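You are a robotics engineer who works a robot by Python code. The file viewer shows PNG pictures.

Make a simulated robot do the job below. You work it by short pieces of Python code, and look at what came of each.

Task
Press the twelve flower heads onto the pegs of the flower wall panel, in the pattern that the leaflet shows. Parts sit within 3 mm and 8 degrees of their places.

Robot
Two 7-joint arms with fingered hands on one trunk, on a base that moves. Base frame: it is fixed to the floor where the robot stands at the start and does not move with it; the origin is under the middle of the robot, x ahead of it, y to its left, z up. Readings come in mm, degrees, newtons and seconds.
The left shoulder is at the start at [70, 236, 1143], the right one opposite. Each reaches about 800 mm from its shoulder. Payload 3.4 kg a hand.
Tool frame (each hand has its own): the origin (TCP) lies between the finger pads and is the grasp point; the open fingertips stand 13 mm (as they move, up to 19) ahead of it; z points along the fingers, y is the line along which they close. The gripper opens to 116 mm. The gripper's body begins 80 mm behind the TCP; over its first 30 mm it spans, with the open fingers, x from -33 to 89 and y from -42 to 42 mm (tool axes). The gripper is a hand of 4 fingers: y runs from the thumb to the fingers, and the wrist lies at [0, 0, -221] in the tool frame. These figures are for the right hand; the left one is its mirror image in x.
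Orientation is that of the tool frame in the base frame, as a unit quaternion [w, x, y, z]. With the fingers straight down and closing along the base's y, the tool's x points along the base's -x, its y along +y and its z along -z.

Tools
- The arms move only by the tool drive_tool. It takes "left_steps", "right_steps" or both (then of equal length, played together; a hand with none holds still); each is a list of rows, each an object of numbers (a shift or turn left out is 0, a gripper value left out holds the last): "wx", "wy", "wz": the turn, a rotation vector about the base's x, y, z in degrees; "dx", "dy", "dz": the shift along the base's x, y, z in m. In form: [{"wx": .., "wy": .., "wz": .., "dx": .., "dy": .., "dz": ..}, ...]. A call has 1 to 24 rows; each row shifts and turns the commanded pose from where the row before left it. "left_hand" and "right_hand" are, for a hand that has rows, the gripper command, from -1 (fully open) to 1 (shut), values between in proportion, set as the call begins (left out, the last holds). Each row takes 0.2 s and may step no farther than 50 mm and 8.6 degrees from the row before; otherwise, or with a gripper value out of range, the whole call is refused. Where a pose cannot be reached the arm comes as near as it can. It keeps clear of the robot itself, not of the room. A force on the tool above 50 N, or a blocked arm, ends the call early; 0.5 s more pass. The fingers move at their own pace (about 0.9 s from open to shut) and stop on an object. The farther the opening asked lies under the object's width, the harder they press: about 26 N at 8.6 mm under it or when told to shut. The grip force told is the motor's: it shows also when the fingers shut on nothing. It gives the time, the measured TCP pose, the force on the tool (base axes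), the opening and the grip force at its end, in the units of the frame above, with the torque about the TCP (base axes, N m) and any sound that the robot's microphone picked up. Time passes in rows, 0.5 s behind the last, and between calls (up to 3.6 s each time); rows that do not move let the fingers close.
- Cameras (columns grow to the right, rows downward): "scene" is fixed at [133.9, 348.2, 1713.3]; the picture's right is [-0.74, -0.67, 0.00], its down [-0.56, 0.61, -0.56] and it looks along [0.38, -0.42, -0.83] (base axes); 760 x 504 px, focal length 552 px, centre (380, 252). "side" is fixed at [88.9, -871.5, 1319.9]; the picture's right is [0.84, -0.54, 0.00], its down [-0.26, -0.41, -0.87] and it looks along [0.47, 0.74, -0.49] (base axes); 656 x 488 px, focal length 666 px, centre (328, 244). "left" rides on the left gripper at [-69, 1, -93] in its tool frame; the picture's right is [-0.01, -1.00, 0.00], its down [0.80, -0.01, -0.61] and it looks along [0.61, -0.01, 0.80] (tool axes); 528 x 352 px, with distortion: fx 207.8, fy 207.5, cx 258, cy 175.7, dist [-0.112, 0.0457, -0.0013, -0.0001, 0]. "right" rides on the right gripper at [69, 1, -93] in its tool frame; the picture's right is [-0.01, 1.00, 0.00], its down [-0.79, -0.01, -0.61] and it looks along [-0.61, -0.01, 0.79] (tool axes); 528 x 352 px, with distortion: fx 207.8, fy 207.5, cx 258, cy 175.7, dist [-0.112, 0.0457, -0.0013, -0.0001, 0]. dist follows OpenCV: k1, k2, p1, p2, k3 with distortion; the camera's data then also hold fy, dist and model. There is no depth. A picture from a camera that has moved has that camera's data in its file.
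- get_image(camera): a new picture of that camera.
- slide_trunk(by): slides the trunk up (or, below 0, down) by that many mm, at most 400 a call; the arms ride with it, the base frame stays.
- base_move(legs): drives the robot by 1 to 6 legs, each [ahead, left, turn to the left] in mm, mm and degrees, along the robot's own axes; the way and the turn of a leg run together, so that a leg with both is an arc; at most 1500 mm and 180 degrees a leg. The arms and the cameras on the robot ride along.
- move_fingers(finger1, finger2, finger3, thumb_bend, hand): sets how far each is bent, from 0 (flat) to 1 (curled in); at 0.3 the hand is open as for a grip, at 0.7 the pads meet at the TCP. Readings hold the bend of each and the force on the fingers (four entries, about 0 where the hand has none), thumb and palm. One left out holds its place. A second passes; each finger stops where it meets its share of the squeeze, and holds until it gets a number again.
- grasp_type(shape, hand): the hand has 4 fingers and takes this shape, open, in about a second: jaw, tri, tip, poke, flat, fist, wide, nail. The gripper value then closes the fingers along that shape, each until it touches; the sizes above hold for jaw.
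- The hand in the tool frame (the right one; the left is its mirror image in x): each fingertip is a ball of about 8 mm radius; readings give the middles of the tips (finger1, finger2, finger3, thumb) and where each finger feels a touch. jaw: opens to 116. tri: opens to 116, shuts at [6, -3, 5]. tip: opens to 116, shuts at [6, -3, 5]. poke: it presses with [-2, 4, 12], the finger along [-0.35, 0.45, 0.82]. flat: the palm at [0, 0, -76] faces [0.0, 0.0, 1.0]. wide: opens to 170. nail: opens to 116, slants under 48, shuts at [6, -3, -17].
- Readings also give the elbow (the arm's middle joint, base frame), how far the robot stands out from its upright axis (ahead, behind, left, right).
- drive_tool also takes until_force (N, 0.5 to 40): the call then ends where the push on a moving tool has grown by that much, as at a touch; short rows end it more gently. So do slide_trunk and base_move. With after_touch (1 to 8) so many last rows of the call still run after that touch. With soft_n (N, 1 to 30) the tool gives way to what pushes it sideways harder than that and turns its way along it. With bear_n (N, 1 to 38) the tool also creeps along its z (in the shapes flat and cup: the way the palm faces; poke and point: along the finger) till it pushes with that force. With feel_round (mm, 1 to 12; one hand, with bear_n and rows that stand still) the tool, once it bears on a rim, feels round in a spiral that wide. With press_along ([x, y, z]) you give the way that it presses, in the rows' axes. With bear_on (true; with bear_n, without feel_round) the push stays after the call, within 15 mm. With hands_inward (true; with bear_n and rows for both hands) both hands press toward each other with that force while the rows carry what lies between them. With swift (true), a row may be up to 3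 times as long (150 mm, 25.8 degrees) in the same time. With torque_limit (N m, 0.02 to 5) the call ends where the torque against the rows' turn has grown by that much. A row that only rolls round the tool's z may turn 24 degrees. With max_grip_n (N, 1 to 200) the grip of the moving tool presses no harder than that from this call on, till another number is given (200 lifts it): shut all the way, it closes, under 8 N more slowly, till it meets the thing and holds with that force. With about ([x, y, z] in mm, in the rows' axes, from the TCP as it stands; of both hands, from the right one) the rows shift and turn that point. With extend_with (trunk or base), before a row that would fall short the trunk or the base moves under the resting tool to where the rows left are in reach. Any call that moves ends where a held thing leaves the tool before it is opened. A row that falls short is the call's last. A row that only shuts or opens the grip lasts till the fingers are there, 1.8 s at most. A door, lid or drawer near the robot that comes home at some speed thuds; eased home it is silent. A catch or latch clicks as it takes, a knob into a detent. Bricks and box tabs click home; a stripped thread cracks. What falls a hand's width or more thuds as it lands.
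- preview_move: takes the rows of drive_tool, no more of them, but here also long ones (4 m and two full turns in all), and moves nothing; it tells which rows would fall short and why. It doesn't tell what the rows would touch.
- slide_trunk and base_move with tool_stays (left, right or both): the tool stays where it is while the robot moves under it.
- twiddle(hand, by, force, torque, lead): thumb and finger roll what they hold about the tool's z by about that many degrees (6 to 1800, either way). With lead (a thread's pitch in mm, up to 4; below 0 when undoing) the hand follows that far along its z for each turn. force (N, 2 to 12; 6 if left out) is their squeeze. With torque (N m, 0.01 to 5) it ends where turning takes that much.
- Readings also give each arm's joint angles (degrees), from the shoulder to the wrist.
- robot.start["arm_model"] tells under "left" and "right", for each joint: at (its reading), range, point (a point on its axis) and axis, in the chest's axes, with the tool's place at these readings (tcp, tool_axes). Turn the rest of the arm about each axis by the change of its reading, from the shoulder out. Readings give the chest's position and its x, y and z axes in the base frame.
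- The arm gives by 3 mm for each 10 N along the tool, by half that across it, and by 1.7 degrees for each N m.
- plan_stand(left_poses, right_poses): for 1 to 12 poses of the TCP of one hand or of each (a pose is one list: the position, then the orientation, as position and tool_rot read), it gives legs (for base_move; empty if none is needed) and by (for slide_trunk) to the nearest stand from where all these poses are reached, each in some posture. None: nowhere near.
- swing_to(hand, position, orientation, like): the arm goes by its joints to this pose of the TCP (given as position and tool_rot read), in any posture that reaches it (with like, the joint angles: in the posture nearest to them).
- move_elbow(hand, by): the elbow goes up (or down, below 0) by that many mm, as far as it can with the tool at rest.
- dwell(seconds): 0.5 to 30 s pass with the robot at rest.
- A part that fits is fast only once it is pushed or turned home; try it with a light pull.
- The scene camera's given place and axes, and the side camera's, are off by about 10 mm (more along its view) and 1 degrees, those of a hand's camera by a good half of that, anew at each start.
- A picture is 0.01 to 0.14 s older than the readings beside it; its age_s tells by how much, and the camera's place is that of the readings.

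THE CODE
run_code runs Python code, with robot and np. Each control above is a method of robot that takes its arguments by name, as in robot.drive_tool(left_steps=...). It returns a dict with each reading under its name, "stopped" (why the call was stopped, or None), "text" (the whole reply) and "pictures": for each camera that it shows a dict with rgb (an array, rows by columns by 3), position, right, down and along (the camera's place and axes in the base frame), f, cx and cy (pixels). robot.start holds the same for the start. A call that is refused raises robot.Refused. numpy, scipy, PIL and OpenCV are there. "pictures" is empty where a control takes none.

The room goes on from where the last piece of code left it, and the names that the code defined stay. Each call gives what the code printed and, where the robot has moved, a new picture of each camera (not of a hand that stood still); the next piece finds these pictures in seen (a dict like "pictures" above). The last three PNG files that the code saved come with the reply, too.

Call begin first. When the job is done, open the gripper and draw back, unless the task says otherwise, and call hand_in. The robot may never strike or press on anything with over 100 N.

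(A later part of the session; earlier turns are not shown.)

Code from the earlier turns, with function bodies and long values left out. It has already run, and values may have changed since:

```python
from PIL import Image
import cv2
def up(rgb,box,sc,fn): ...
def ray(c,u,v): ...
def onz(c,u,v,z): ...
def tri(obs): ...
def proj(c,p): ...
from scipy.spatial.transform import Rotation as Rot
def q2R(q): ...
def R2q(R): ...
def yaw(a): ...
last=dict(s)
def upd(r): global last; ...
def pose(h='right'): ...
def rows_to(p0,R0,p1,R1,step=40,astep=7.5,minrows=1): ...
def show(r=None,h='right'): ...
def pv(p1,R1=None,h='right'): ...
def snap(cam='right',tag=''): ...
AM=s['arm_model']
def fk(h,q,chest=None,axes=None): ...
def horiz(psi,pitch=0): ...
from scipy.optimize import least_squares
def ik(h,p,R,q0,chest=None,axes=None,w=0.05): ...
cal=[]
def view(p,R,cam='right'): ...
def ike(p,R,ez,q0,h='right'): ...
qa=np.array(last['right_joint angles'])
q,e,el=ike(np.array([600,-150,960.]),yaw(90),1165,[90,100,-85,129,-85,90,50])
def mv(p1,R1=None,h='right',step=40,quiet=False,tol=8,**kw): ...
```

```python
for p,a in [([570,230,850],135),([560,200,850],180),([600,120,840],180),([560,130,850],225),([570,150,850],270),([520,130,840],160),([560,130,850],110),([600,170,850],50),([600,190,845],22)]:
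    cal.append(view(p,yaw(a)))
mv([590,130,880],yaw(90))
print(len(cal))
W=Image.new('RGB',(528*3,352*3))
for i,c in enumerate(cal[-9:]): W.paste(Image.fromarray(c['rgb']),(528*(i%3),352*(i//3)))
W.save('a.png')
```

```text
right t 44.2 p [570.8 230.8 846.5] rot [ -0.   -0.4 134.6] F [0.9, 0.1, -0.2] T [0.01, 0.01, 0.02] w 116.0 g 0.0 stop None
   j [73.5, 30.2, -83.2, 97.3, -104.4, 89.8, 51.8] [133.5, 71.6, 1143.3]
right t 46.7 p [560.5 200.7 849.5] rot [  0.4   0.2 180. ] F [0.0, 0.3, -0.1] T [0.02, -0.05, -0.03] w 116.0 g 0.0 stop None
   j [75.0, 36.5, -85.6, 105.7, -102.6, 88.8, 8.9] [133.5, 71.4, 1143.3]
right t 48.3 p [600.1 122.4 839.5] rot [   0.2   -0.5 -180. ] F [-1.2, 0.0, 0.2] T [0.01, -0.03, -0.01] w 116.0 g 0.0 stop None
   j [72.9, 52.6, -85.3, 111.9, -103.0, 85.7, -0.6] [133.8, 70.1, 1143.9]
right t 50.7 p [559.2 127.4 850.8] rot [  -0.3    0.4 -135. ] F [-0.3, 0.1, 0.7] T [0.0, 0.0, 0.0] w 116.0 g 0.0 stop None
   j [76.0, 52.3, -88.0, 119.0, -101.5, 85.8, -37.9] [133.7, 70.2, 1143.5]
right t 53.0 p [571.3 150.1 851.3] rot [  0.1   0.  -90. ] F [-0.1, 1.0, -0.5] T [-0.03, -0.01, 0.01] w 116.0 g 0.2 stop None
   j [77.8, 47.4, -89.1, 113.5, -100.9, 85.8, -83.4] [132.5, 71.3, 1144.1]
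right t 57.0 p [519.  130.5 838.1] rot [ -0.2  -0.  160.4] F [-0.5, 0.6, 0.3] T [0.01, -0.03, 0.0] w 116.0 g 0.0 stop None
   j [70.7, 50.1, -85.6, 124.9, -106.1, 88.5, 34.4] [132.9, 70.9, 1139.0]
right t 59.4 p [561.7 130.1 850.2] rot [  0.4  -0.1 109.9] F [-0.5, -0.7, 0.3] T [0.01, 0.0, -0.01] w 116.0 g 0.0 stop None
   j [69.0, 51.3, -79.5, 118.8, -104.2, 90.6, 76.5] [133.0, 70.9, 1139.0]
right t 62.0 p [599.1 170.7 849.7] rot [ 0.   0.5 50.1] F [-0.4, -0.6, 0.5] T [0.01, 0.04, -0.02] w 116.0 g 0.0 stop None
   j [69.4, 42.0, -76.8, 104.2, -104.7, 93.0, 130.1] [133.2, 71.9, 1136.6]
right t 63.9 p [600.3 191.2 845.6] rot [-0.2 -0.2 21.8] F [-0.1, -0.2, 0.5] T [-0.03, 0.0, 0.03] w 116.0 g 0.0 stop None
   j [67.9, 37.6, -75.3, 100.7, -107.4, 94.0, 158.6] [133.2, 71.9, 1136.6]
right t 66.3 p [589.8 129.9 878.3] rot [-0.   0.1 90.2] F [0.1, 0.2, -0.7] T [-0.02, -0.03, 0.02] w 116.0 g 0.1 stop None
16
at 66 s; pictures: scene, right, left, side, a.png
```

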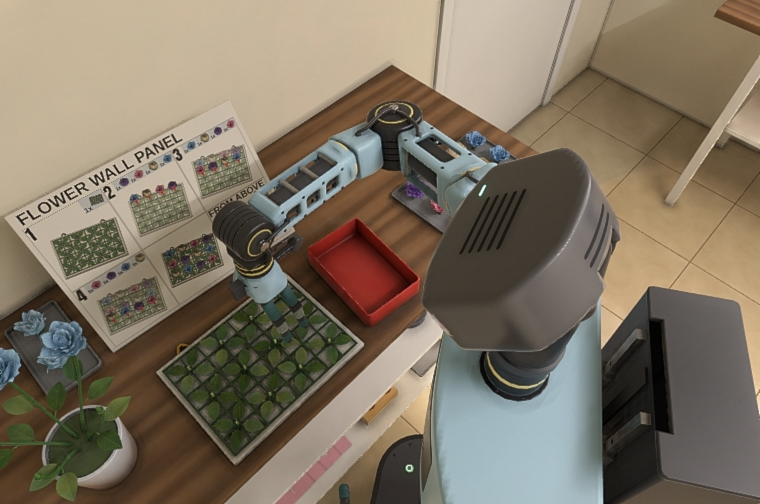

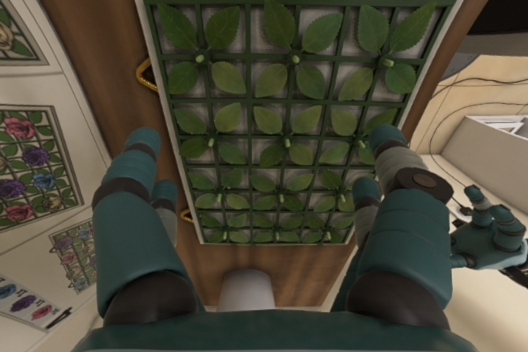

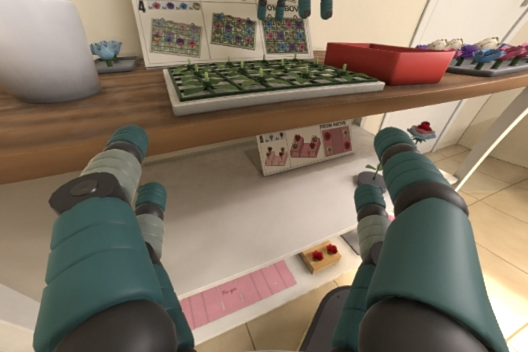

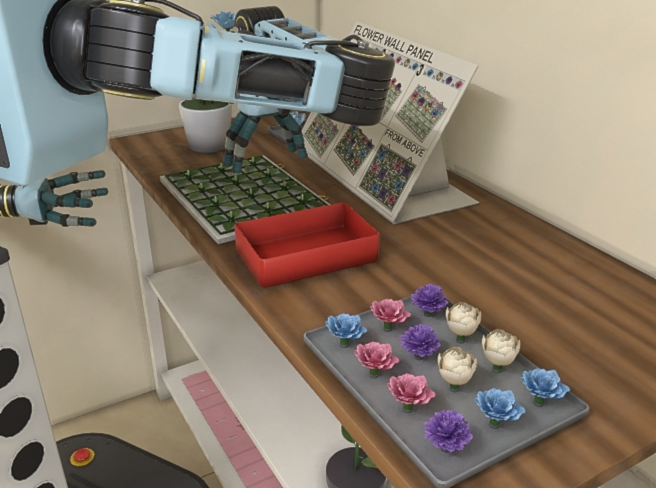

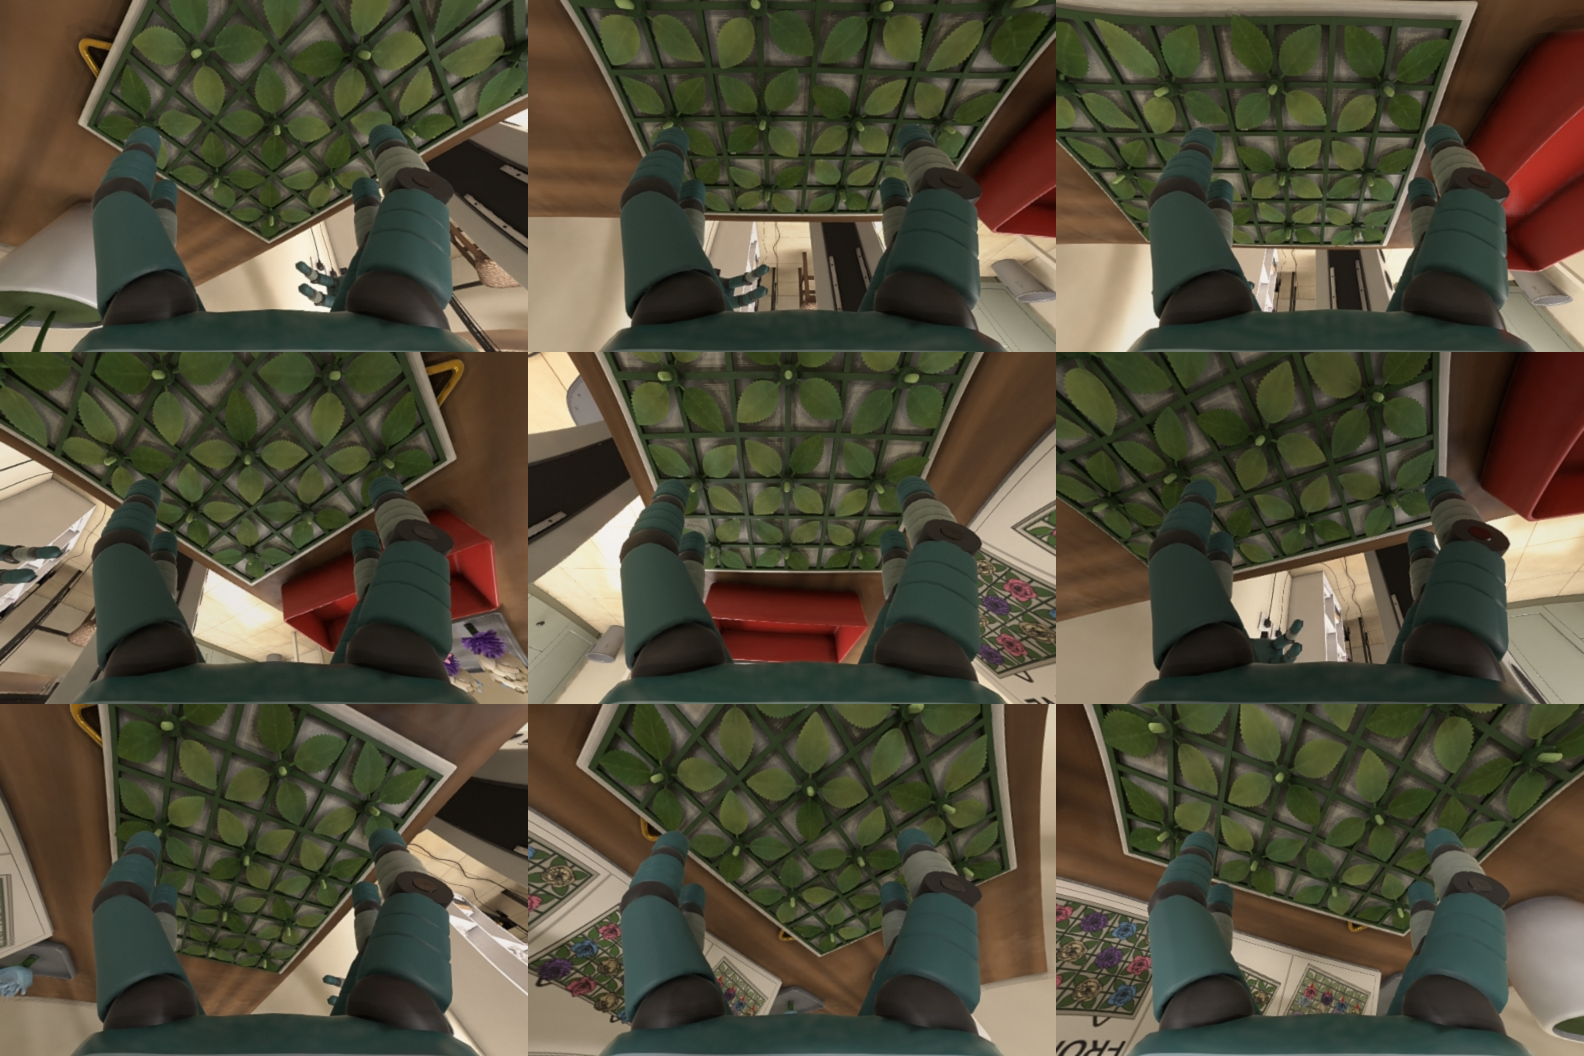

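```python
from scipy import ndimage as ndi
from PIL import ImageDraw
c=cal[0]
for z in (790,800):
  print([onz(c,u/2.5,v/2.5,z) for u,v in [(415,163),(680,160),(940,166),(671,385),(667,527),(663,620)]])
# camera in the tool frame
def cam_in_tool(c):
    Ri=c['tR'].inv()
    return Ri.apply(c['position']-c['tp']), Ri.apply(np.array([c['right'],c['down'],c['along']]))
for c in cal[:16:4]:
    a,b=cam_in_tool(c); print(a.round(2),(b*1000).ravel())
```

```text
[array([636.6,  83.5, 790. ]), array([560.4,  85. , 790. ]), array([484.7,  85.9, 790. ]), array([562. , 159.9, 790. ]), array([562.7, 234.8, 790. ]), array([563.9, 309.1, 790. ])]
[array([632.4,  82.1, 800. ]), array([560.9,  83.5, 800. ]), array([489.9,  84.4, 800. ]), array([562.5, 153.8, 800. ]), array([563.1, 224.1, 800. ]), array([564.3, 293.8, 800. ])]
[ 67.2   0.9 -91.2] [  -6.8 1000.     1.3 -794.9   -4.7 -606.7 -606.6   -5.2  795. ]
[ 67.4   0.6 -92.6] [ -10.2 1000.    -0.6 -795.9   -8.5 -605.4 -605.4   -5.8  796. ]
[ 68.5   0.1 -93. ] [  -7.3 1000.     2.9 -795.2   -4.1 -606.2 -606.1   -6.8  795.3]
[ 68.3   0.1 -92.2] [ -11.3  999.9   -0.7 -794.4   -9.5 -607.3 -607.3   -6.3  794.5]
at 66 s; pictures: none, as the robot has not moved
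```

```python
def grid(g):
    x,y,z,a,px,py=g[:6]; ca,sa=np.cos(np.radians(a)),np.sin(np.radians(a))
    # row 0 far .. 2 near ; col 0 left .. 3 right
    return np.array([[[x+ca*(1-i)*px-sa*(1.5-j)*py, y+sa*(1-i)*px+ca*(1.5-j)*py, z] for j in range(4)] for i in range(3)])
g0=np.array([562.8,192,797,-0.8,72,72])
# finger mask (open jaw)
def fingermask():
    m=Image.new('L',(528,352),0); d=ImageDraw.Draw(m)
    d.polygon([(122,122),(165,122),(165,172),(183,176),(186,250),(210,305),(330,305),(348,250),(347,174),(364,170),(364,120),(410,120),(460,185),(460,352),(70,352),(86,190)],fill=255)
    return np.array(m)>0
FM=fingermask()
def detect_peg(c,p,rad=7):
    uv=proj(c,p); u,v=uv
    if not(8<u<520 and 8<v<344) or FM[int(v),int(u)]: return None
    dist=np.linalg.norm(p-c['position']); sz=c['f']*5/((p-c['position'])@c['along'])
    if dist>260: return None
    G=c['rgb'][:,:,1].astype(float)*0.6+c['rgb'][:,:,0]*0.4
    D=ndi.gaussian_filter(G,sz*0.35)-ndi.gaussian_filter(G,sz*0.9)
    yy,xx=np.mgrid[:352,:528]
    m=(xx-u)**2+(yy-v)**2<rad**2
    k=np.argmax(np.where(m,D,-1e9)); v0,u0=divmod(k,528)
    r=(xx-u0)**2+(yy-v0)**2<(sz*1.7)**2
    hi=ndi.gaussian_filter(G,0.7)[v0,u0]; lo=np.percentile(G[r],20)
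    th=lo+0.42*(hi-lo)
    lab,_=ndi.label((G>th)&r); b=lab==lab[v0,u0]
    if lab[v0,u0]==0 or (b&ndi.binary_dilation(~r)).any() or (b&FM).any(): return None
    bb=ndi.binary_dilation(b)
    w=np.clip((G-lo)/(hi-lo)-0.2,0,0.45)*bb
    return np.array([(w*xx).sum()/w.sum(),(w*yy).sum()/w.sum()])
def corr_cam(c,x):
    # x: shift (camera axes, mm), turn (camera axes, deg)
    M=np.array([c['right'],c['down'],c['along']]).T
    d=dict(c); d['position']=c['position']+M@x[:3]
    M2=M@Rot.from_rotvec(np.radians(x[3:6])).as_matrix()
    d['right'],d['down'],d['along']=M2.T; return d
def get_obs(g,x,rad):
    obs=[];G=grid(g)
    for k,c in enumerate(cal):
        cc=corr_cam(c,x)
        for i in range(3):
            for j in range(4):
                uv=detect_peg(cc,G[i,j],rad)
                if uv is not None: obs.append((k,i,j,uv))
    return obs
def fit(obs,cams,g,x):
    def f(v):
        G=grid(v[:6]); cc=[corr_cam(c,v[6:]) for c in cams]
        return np.concatenate([proj(cc[k],G[i,j])-uv for k,i,j,uv in obs])
    r=least_squares(f,np.r_[g,x],loss='soft_l1',f_scale=0.7)
    return r.x[:6],r.x[6:],r.fun.reshape(-1,2)
g,x=g0,np.zeros(6)
for rad in (9,6,4):
    obs=get_obs(g,x,rad); g,x,res=fit(obs,cal,g,x); print(len(obs),g,np.round(x,2).tolist(),np.median(np.linalg.norm(res,axis=1)))
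ts=[cam_in_tool(c) for c in cal]; CP=np.mean([t[0] for t in ts],0); CR=Rot.from_matrix(np.mean([t[1] for t in ts],0).T)
print(CP,np.std([t[0] for t in ts],0))
def cam_from_tcp(c,tp=None,tR=None):
    tp=c['tp'] if tp is None else tp; tR=c['tR'] if tR is None else tR
    d=dict(c); d['position']=tp+tR.apply(CP); d['right'],d['down'],d['along']=(tR*CR).as_matrix().T; return d
g2,x2,res2=fit(obs,[cam_from_tcp(c) for c in cal],g,x); print(g2,np.round(x2,2).tolist(),np.median(np.linalg.norm(res2,axis=1)))
ks=np.array([o[0] for o in obs])
for k in range(len(cal)): print(k,(ks==k).sum(),np.median(res[ks==k],0),res[ks==k].std(0),np.median(res2[ks==k],0))
```

```text
72 [567.6 186.3 851.2  -1.3  70.5  70. ] [-1.99, 27.48, -39.0, -0.3, -0.55, 0.01] 0.7280267594908616
83 [568.4 186.5 844.8  -1.5  70.2  69.9] [-2.76, 22.77, -33.39, -0.59, -0.58, 0.24] 1.033294110061114
83 [568.3 186.4 844.4  -1.4  70.1  69.9] [-2.93, 22.45, -33.02, -0.61, -0.49, 0.14] 1.016796845333849
[ 68.5   0.6 -92. ] [1.  1.2 0.8]
[568.  185.8 801.1  -1.2  70.   69.8] [-2.28, -3.52, 1.29, -0.45, -0.56, 0.05] 0.9004722249078349
0 7 [-0.7  0.2] [0.4 0.3] [-0.4  1. ]
1 7 [0.1 0.2] [0.1 0.1] [0.7 0.3]
2 6 [0.2 1.8] [0.1 0.7] [-0.8 -0.7]
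3 6 [0.2 1.8] [0.2 0.8] [-0.8 -0.2]
4 7 [ 0.3 -0.4] [0.2 0.3] [0.4 0.3]
5 8 [-1.7 -0.9] [0.5 0.5] [0.5 0.4]
6 3 [-1.6  0.6] [0.2 0.1] [0.8 0. ]
7 3 [2.2 0.3] [0.4 0.1] [-1.   1.2]
8 2 [ 1.5 -2.4] [0. 3.] [ 1.2 -1.6]
9 5 [ 0.9 -0.7] [0.7 0.8] [ 1.4 -0.4]
10 4 [-0.9  0.2] [0.3 0.1] [ 0.5 -1.4]
11 4 [-1.   0.9] [0.8 0.3] [-1.1 -0. ]
12 4 [-0.1 -0.9] [0.3 0.2] [-0.1 -0.4]
13 7 [ 0.3 -0. ] [0.4 0.3] [ 0.9 -0.3]
14 5 [0.7 0.1] [0.2 0.2] [-0.7  0.9]
15 5 [ 1.1 -0.3] [0.7 0.8] [-0.8 -0.6]
at 66 s; pictures: none, as the robot has not moved
```

```python
def tilt(a,tx=0,ty=0): return Rot.from_rotvec(np.radians([tx,ty,0]))*yaw(a)
cal.append(view([570,170,850],tilt(90,-25)))
cal.append(view([570,130,860],tilt(90,20)))
cal.append(view([580,150,870],tilt(90,0,-22)))
mv([600,50,900],yaw(90),quiet=True); mv([620,-200,900],yaw(90),quiet=True)
tv=[]
tv.append(view([550,-380,890],yaw(90)))
tv.append(view([550,-480,870],yaw(90)))
up(tv[-1]['rgb'],(0,0,528,352),2.5,'a.png')
```

```text
right t 68.2 p [571.1 169.3 851.4] rot [-19.9  19.5  88.5] F [0.2, -0.2, 0.2] T [-0.02, 0.01, 0.0] w 116.0 g 0.1 stop None
   j [79.4, 23.4, -93.0, 88.8, -97.0, 107.4, 96.7] [132.0, 71.6, 1145.3]
right t 70.7 p [569.8 128.5 860.2] rot [ 16.1 -15.9  88.7] F [-0.1, 0.4, 0.3] T [0.01, 0.01, 0.02] w 116.0 g 0.0 stop None
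   j [72.9, 68.5, -87.2, 127.2, -102.6, 63.1, 89.6] [132.7, 71.1, 1143.8]
right t 72.8 p [579.1 151.  870.1] rot [-17.5 -17.3  88.5] F [0.1, 0.7, 0.0] T [0.01, -0.01, -0.01] w 116.0 g 0.1 stop None
   j [79.2, 44.8, -92.8, 125.2, -122.8, 94.2, 111.4] [133.2, 70.7, 1143.9]
right t 78.8 p [ 552.6 -378.1  891.4] rot [-0.3  0.3 90.2] F [-0.1, 0.3, 0.5] T [-0.04, -0.03, 0.01] w 116.0 g 0.1 stop None
   j [80.5, 138.6, -93.3, 112.2, -87.1, 78.5, 3.0] [131.0, 68.6, 1142.6]
right t 80.4 p [ 548.  -479.4  868.5] rot [ 0.4 -0.3 89.8] F [-1.0, -0.5, -0.8] T [-0.02, 0.0, -0.03] w 116.0 g 0.0 stop None
   j [81.3, 134.5, -97.4, 89.2, -83.4, 76.7, -16.1] [131.8, 68.8, 1135.6]
at 80 s; pictures: scene, right, left, side, a.png
```

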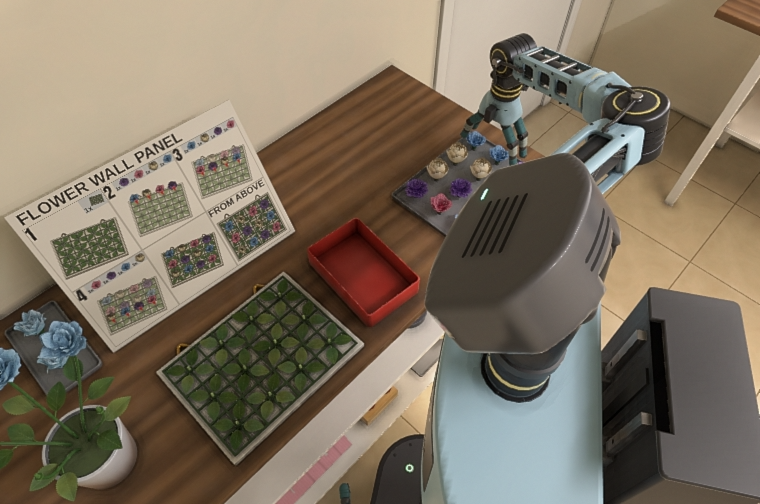

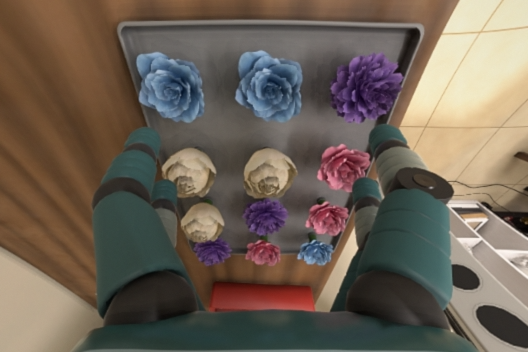

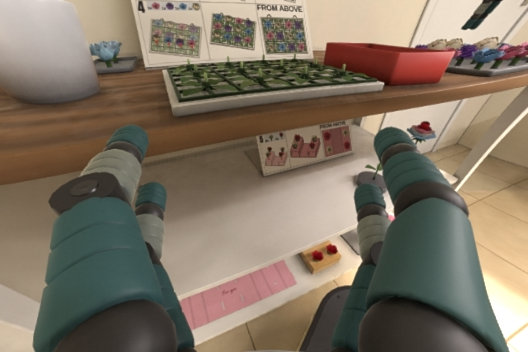

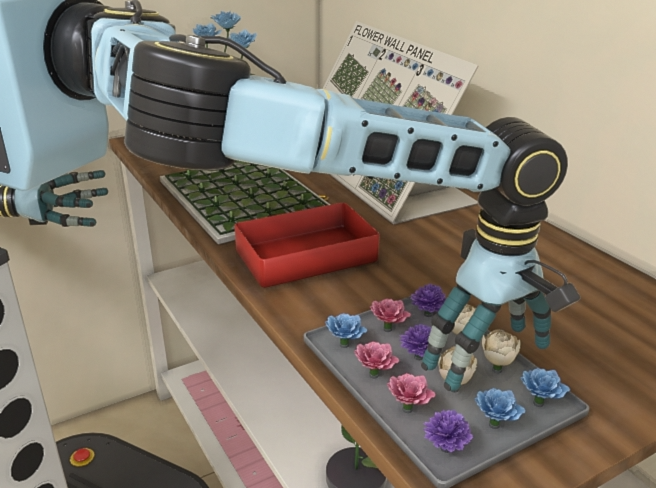

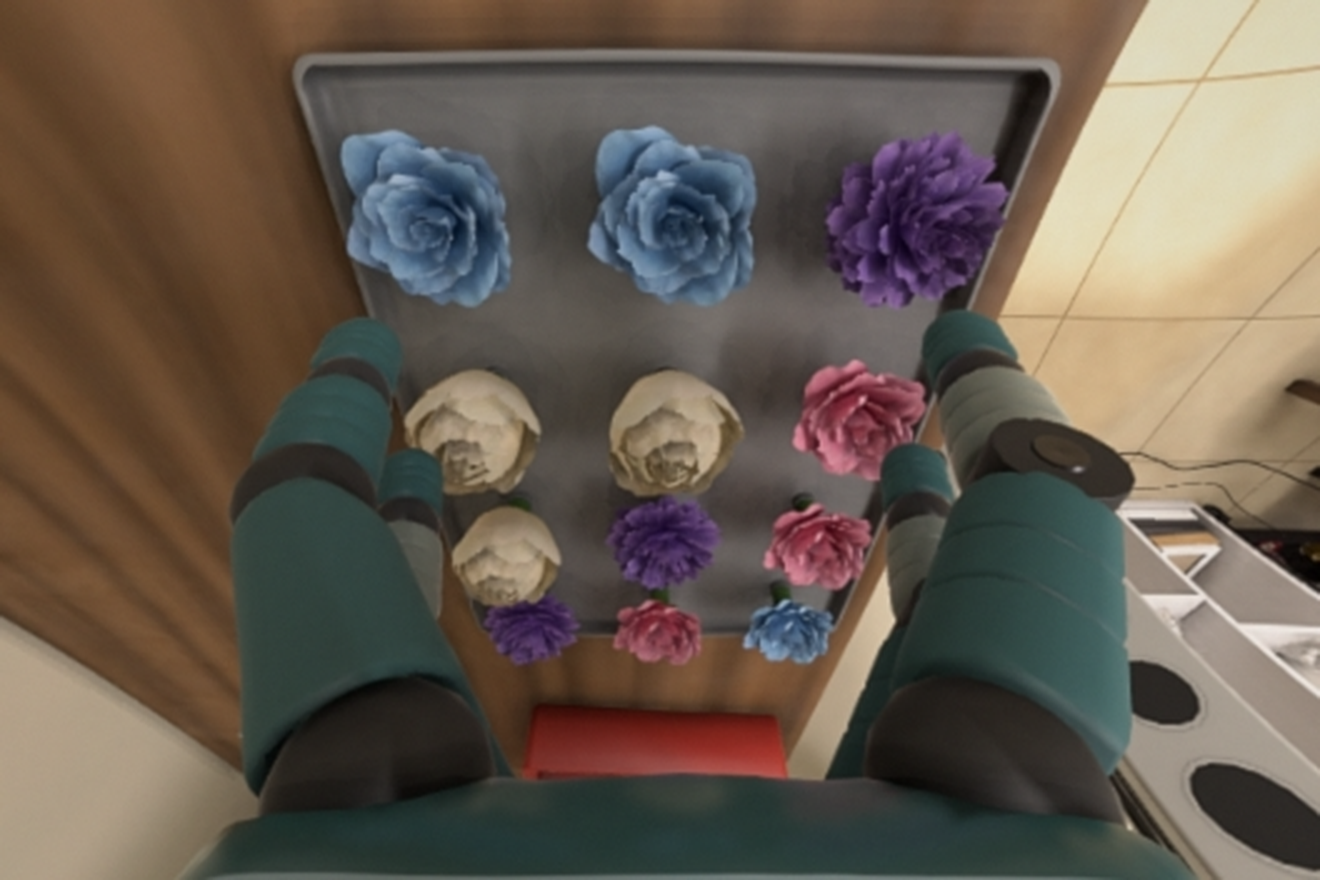

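```python
tv.append(view([620,-420,880],yaw(135)))
tv.append(view([690,-380,870],yaw(180)))
tv.append(view([695,-380,815],yaw(180)))
up(tv[-1]['rgb'],(100,60,420,310),4,'a.png')
def avg_cam(c):
    d=cam_from_tcp(c); e=dict(c); e['position']=(c['position']+d['position'])/2
    M=Rot.from_matrix((np.array([c['right'],c['down'],c['along']]).T+np.array([d['right'],d['down'],d['along']]).T)/2).as_matrix()
    e['right'],e['down'],e['along']=M.T; return e
cal_raw=cal; cal=[avg_cam(c) for c in cal_raw]
g,x=g2,x2
for rad in (6,4):
    obs=get_obs(g,x,rad); g,x,res=fit(obs,cal,g,x); print(len(obs),np.round(g,2).tolist(),np.round(x,2).tolist(),np.median(np.linalg.norm(res,axis=1)))
cal=cal_raw
```

```text
right t 83.1 p [ 621.4 -420.6  879.7] rot [ -0.1   0.1 135.2] F [0.8, -0.2, -0.6] T [0.02, 0.04, -0.02] w 116.0 g 0.0 stop None
   j [81.7, 123.2, -94.7, 90.3, -85.5, 78.2, -48.5] [132.7, 70.0, 1144.1]
right t 85.3 p [ 689.8 -379.1  869.1] rot [ -0.   -0.4 179.8] F [0.1, 0.5, -0.2] T [-0.01, -0.03, 0.01] w 116.0 g 0.1 stop None
   j [80.8, 109.5, -93.5, 82.0, -85.0, 78.3, -87.8] [132.0, 70.6, 1142.3]
right t 87.2 p [ 695.2 -381.5  815.5] rot [   0.2   -0.2 -179.7] F [0.0, 0.1, 0.4] T [0.0, 0.03, -0.02] w 116.0 g 0.1 stop None
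   j [77.9, 105.0, -101.4, 77.6, -81.7, 68.1, -89.5] [132.1, 70.7, 1142.3]
105 [568.11, 186.11, 806.57, -1.28, 70.02, 69.82] [-2.36, -0.55, -2.95, -0.59, -0.59, 0.05] 0.6956195329279063
103 [568.08, 186.08, 806.57, -1.25, 69.99, 69.81] [-2.32, -0.69, -2.91, -0.63, -0.59, -0.0] 0.7205163194086441
at 87 s; pictures: scene, right, left, side, a.png
```

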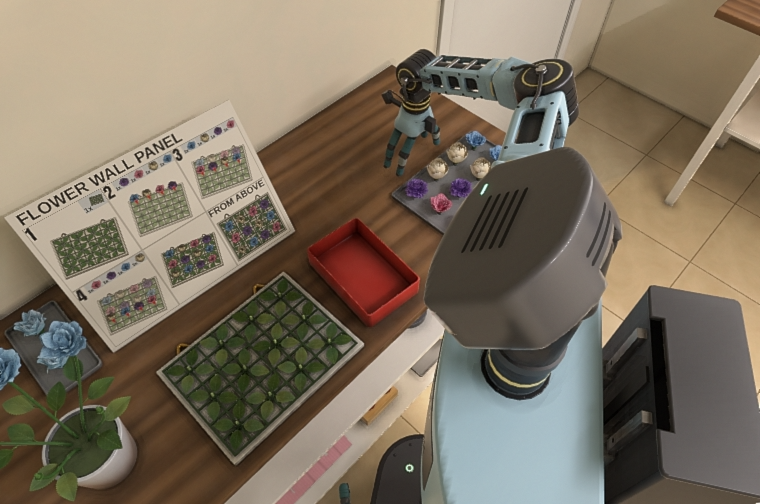

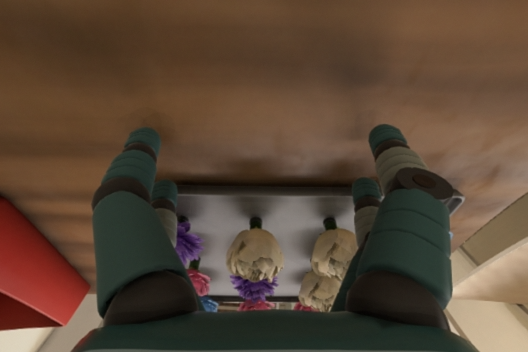

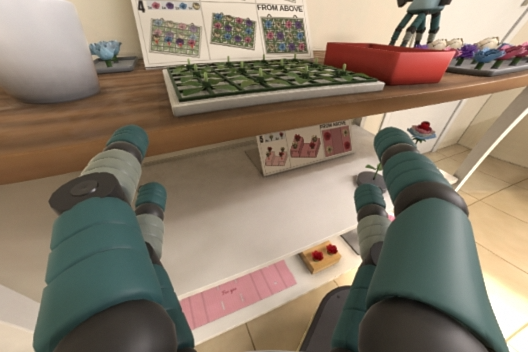

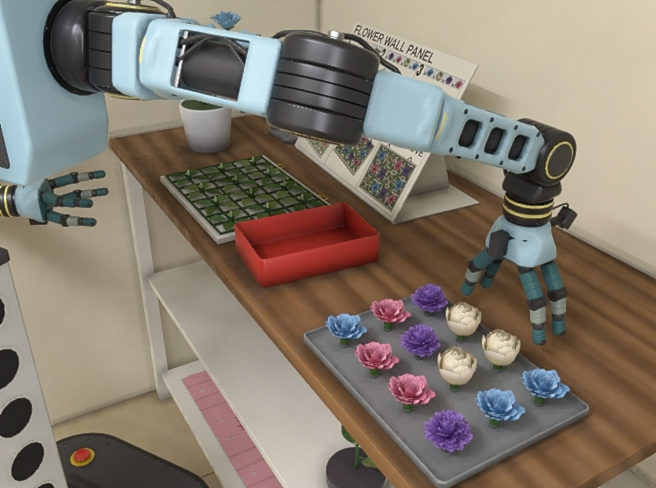

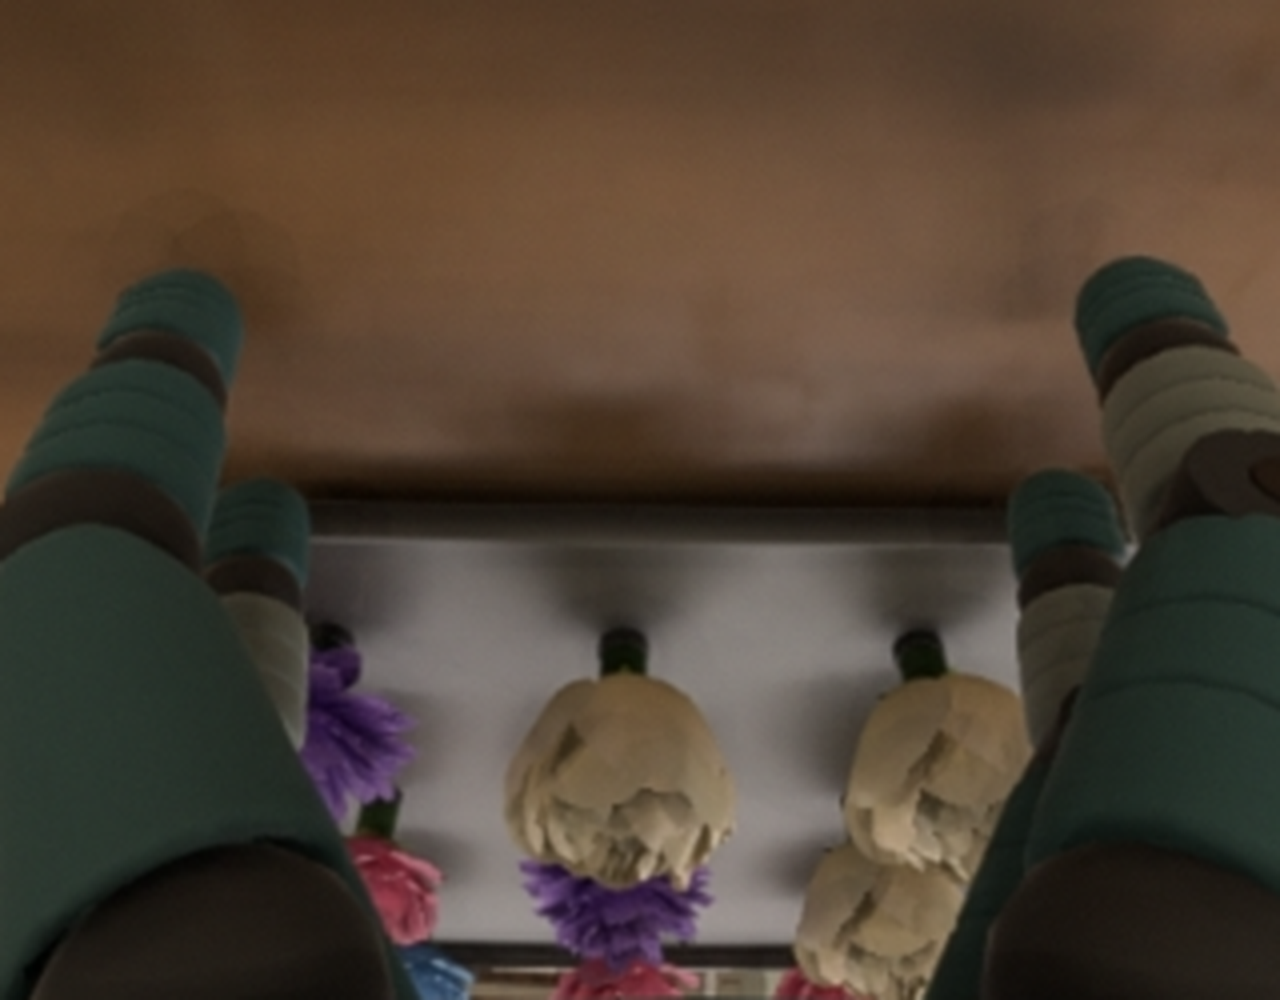

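```python
mv([690,-380,880],yaw(180),quiet=True)
tv.append(view([600,-330,875],yaw(90)))
tv.append(view([540,-300,875],yaw(90)))
XC=x.copy(); GP=g.copy(); PEG=grid(GP)
def rc(c): return corr_cam(avg_cam(c),XC)
T=[rc(c) for c in tv]
print(tri([(T[4],256,220),(T[1],518/2.5,502/2.5)]))
for z in (783,):
    print([onz(T[4],u,v,z) for u,v in [(182.5,219.5),(256,220),(329.5,220.5)]])
    print([onz(T[1],u/2.5,v/2.5,z) for u,v in [(518,502),(803,502),(659,597),(781,592)]])
W=Image.new('RGB',(1600,1200))
for i,k in enumerate([0,2,3,6]): W.paste(Image.fromarray(tv[k]['rgb']).crop((64,0,464,300)).resize((800,600),Image.LANCZOS),(800*(i%2),600*(i//2)))
W.save('a.png')
```

```text
right t 91.6 p [ 598.3 -329.4  880.4] rot [-0.1 -0.  90.1] F [0.6, -0.3, 0.2] T [0.0, -0.02, -0.01] w 116.0 g 0.1 stop None
   j [76.9, 128.0, -91.4, 112.1, -87.0, 76.1, 13.9] [130.9, 69.3, 1139.4]
right t 93.1 p [ 542.7 -301.3  873.4] rot [-0.  -0.3 90. ] F [-0.5, -0.3, 0.0] T [-0.02, 0.01, -0.03] w 116.0 g 0.1 stop None
   j [76.8, 138.4, -94.5, 126.9, -90.0, 73.4, 18.3] [131.7, 70.0, 1141.1]
(array([ 615.9, -373.9,  784.5]), [0.6, 0.6])
[array([ 614.7, -304.7,  783. ]), array([ 614.7, -374.3,  783. ]), array([ 613. , -443.6,  783. ])]
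[array([ 616.3, -371.6,  783. ]), array([ 476.4, -369.7,  783. ]), array([ 547.3, -292. ,  783. ]), array([ 476. , -295.1,  783. ])]
at 93 s; pictures: scene, right, left, side, a.png
```

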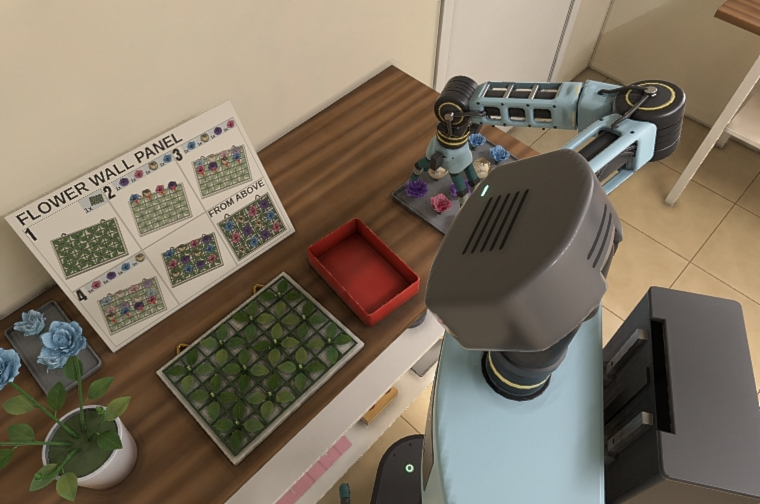

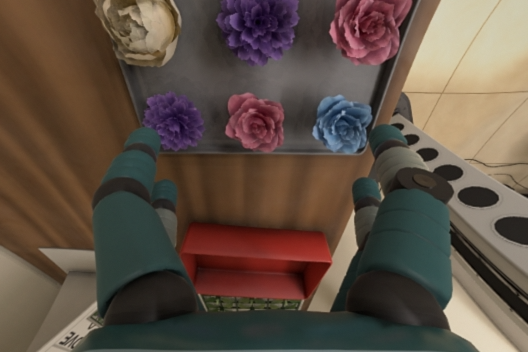

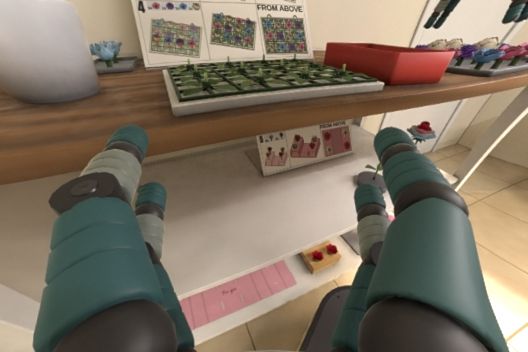

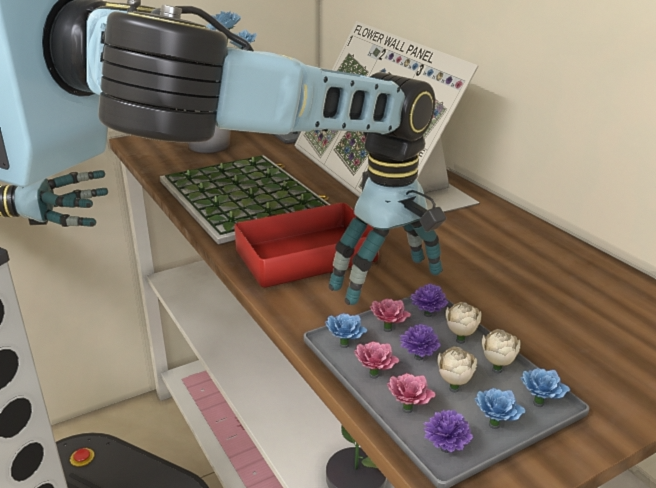

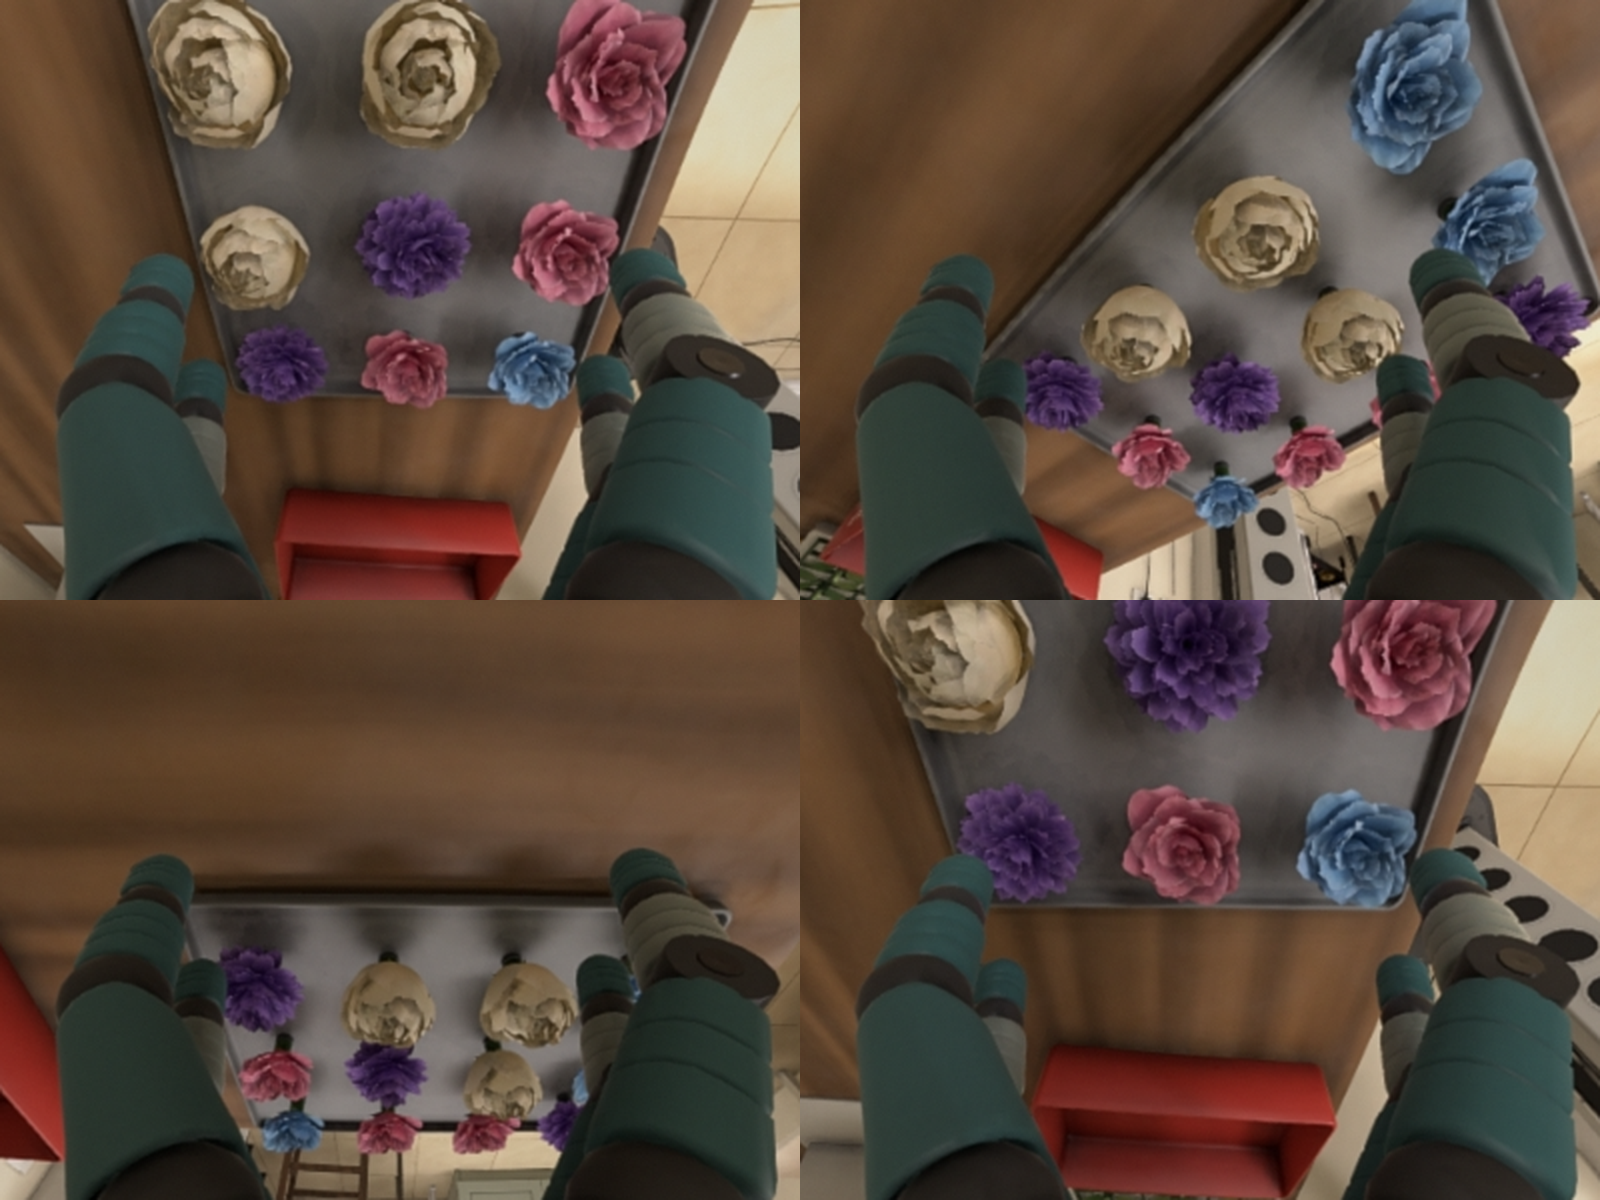

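```python
def mo(X,Y): return (64+(X%800)/2-0.25,(Y%600)/2-0.25)
ob=[(4,0,0,(182.3,219.3)),(4,0,1,(255.7,219.6)),(4,0,2,(329.2,220.1)),
    (1,0,1,(518/2.5-.3,502/2.5-.3)),(1,2,1,(803/2.5-.3,502/2.5-.3)),(1,1,0,(659/2.5-.3,594/2.5-.3)),(1,2,0,(781/2.5-.3,589/2.5-.3)),
    (2,1,3,mo(1447,208)),(2,1,0,mo(1153,421)),(2,2,1,mo(1298,422)),(2,2,0,mo(1221,468)),
    (3,0,1,mo(388,958)),(3,0,2,mo(513,958)),(3,1,0,mo(285,1040))]
def f(v):
    G=grid([v[0],v[1],v[2],v[3],70,70]); return np.concatenate([proj(T[k],G[i,j])-uv for k,i,j,uv in ob])
r=least_squares(f,[545,-407,785,-1]); print(r.x,r.fun.reshape(-1,2).T)
GT=np.r_[r.x,70,70]; TRAY=grid(GT)
kinds=[['purple','cream','cream','blue'],['pink','purple','cream','blue'],['blue','pink','pink','purple']]
def bgmask(c):
    rgb=cv2.GaussianBlur(c['rgb'],(3,3),0.6).astype(float); R,G_,B=rgb[...,0],rgb[...,1],rgb[...,2]
    mx=rgb.max(2); mn=rgb.min(2); sat=(mx-mn)/(mx+1)
    gray=(sat<0.17)&(mx>35)&(R>=B-3)
    brown=(R>G_*1.3)&(G_>B*1.25)&(R<G_*1.75)
    m=(gray|brown)&~FM
    return ndi.binary_opening(m,iterations=1)
def projN(c,Pn):
    q=Pn-c['position']; z=q@c['along']; x=q@c['right']/z; y=q@c['down']/z
    if 'dist' in c:
        k1,k2,p1,p2,k3=c['dist']; r2=x*x+y*y; g=1+k1*r2+k2*r2*r2
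        x,y=x*g+2*p1*x*y+p2*(r2+2*x*x), y*g+p1*(r2+2*y*y)+2*p2*x*y
    return c['cx']+c['f']*x,c['cy']+c.get('fy',c['f'])*y
ax=np.arange(-34,35,1.); az=np.arange(0,66,1.)
V=np.stack(np.meshgrid(ax,ax,az,indexing='ij'),-1).reshape(-1,3)
BG=[bgmask(c) for c in T]
hull={}
for name,ks in (('rose',('blue','pink')),('purple',('purple',)),('cream',('cream',))):
    cnt=np.zeros(len(V))
    for i in range(3):
        for j in range(4):
            if kinds[i][j] not in ks: continue
            for c,bg in zip(T,BG):
                u,v=projN(c,V+TRAY[i,j]); u=np.round(u).astype(int); v=np.round(v).astype(int)
                ok=(u>=0)&(u<528)&(v>=0)&(v<352); cnt[ok]+=bg[v[ok],u[ok]]
    hull[name]=(cnt<2).reshape(69,69,66)
W=Image.new('L',(69*3*6,69*3*6))
for n,(k,H) in enumerate(hull.items()):
    for m,sl in enumerate([H[:,34,::-1].T,H[34,:,::-1].T,H[::-1,::-1,15:45].any(2)]):
        W.paste(Image.fromarray((sl*255).astype('uint8')).resize((sl.shape[1]*6,sl.shape[0]*6),0),(m*414,n*414))
    print(k,[(z,round(float(np.sqrt(H[:,:,z].sum()/np.pi)),1)) for z in range(0,60,3)])
    z=int(np.argmax(H.sum((0,1)))); print('  centre at widest',z,np.argwhere(H[:,:,z]).mean(0)-34)
W.save('a.png')
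```

```text
[ 545.2 -406.8  783.5   -1. ] [[-2.2 -1.   0.3  0.4  1.   0.4  0.2  2.4 -1.  -0.1 -0.2  0.2  0.4 -0.6]
 [-1.1  0.1 -0.3 -0.3  0.1 -2.2 -0.4 -0.8  0.8  0.7 -0.  -0.   0.3 -0.7]]
code26:35: RuntimeWarning: invalid value encountered in cast
  u,v=projN(c,V+TRAY[i,j]); u=np.round(u).astype(int); v=np.round(v).astype(int)
rose [(0, 5.2), (3, 5.9), (6, 7.0), (9, 10.0), (12, 12.8), (15, 15.5), (18, 18.1), (21, 20.6), (24, 22.4), (27, 23.4), (30, 23.5), (33, 22.8), (36, 21.1), (39, 18.5), (42, 15.5), (45, 12.0), (48, 7.8), (51, 4.6), (54, 3.5), (57, 1.4)]
  centre at widest 29 [-0.9 -0.2]
purple [(0, 17.4), (3, 19.0), (6, 19.9), (9, 21.0), (12, 22.3), (15, 23.1), (18, 24.0), (21, 24.4), (24, 24.5), (27, 24.2), (30, 23.3), (33, 21.8), (36, 19.9), (39, 17.9), (42, 16.3), (45, 14.6), (48, 12.7), (51, 10.7), (54, 8.6), (57, 6.4)]
  centre at widest 23 [-0.5  0.9]
cream [(0, 14.3), (3, 14.3), (6, 14.1), (9, 14.5), (12, 15.5), (15, 16.5), (18, 17.8), (21, 18.9), (24, 20.3), (27, 21.5), (30, 22.6), (33, 23.3), (36, 23.7), (39, 23.7), (42, 23.2), (45, 22.0), (48, 20.2), (51, 18.4), (54, 16.3), (57, 14.7)]
  centre at widest 38 [-1.5  0.1]
at 93 s; pictures: a.png
```

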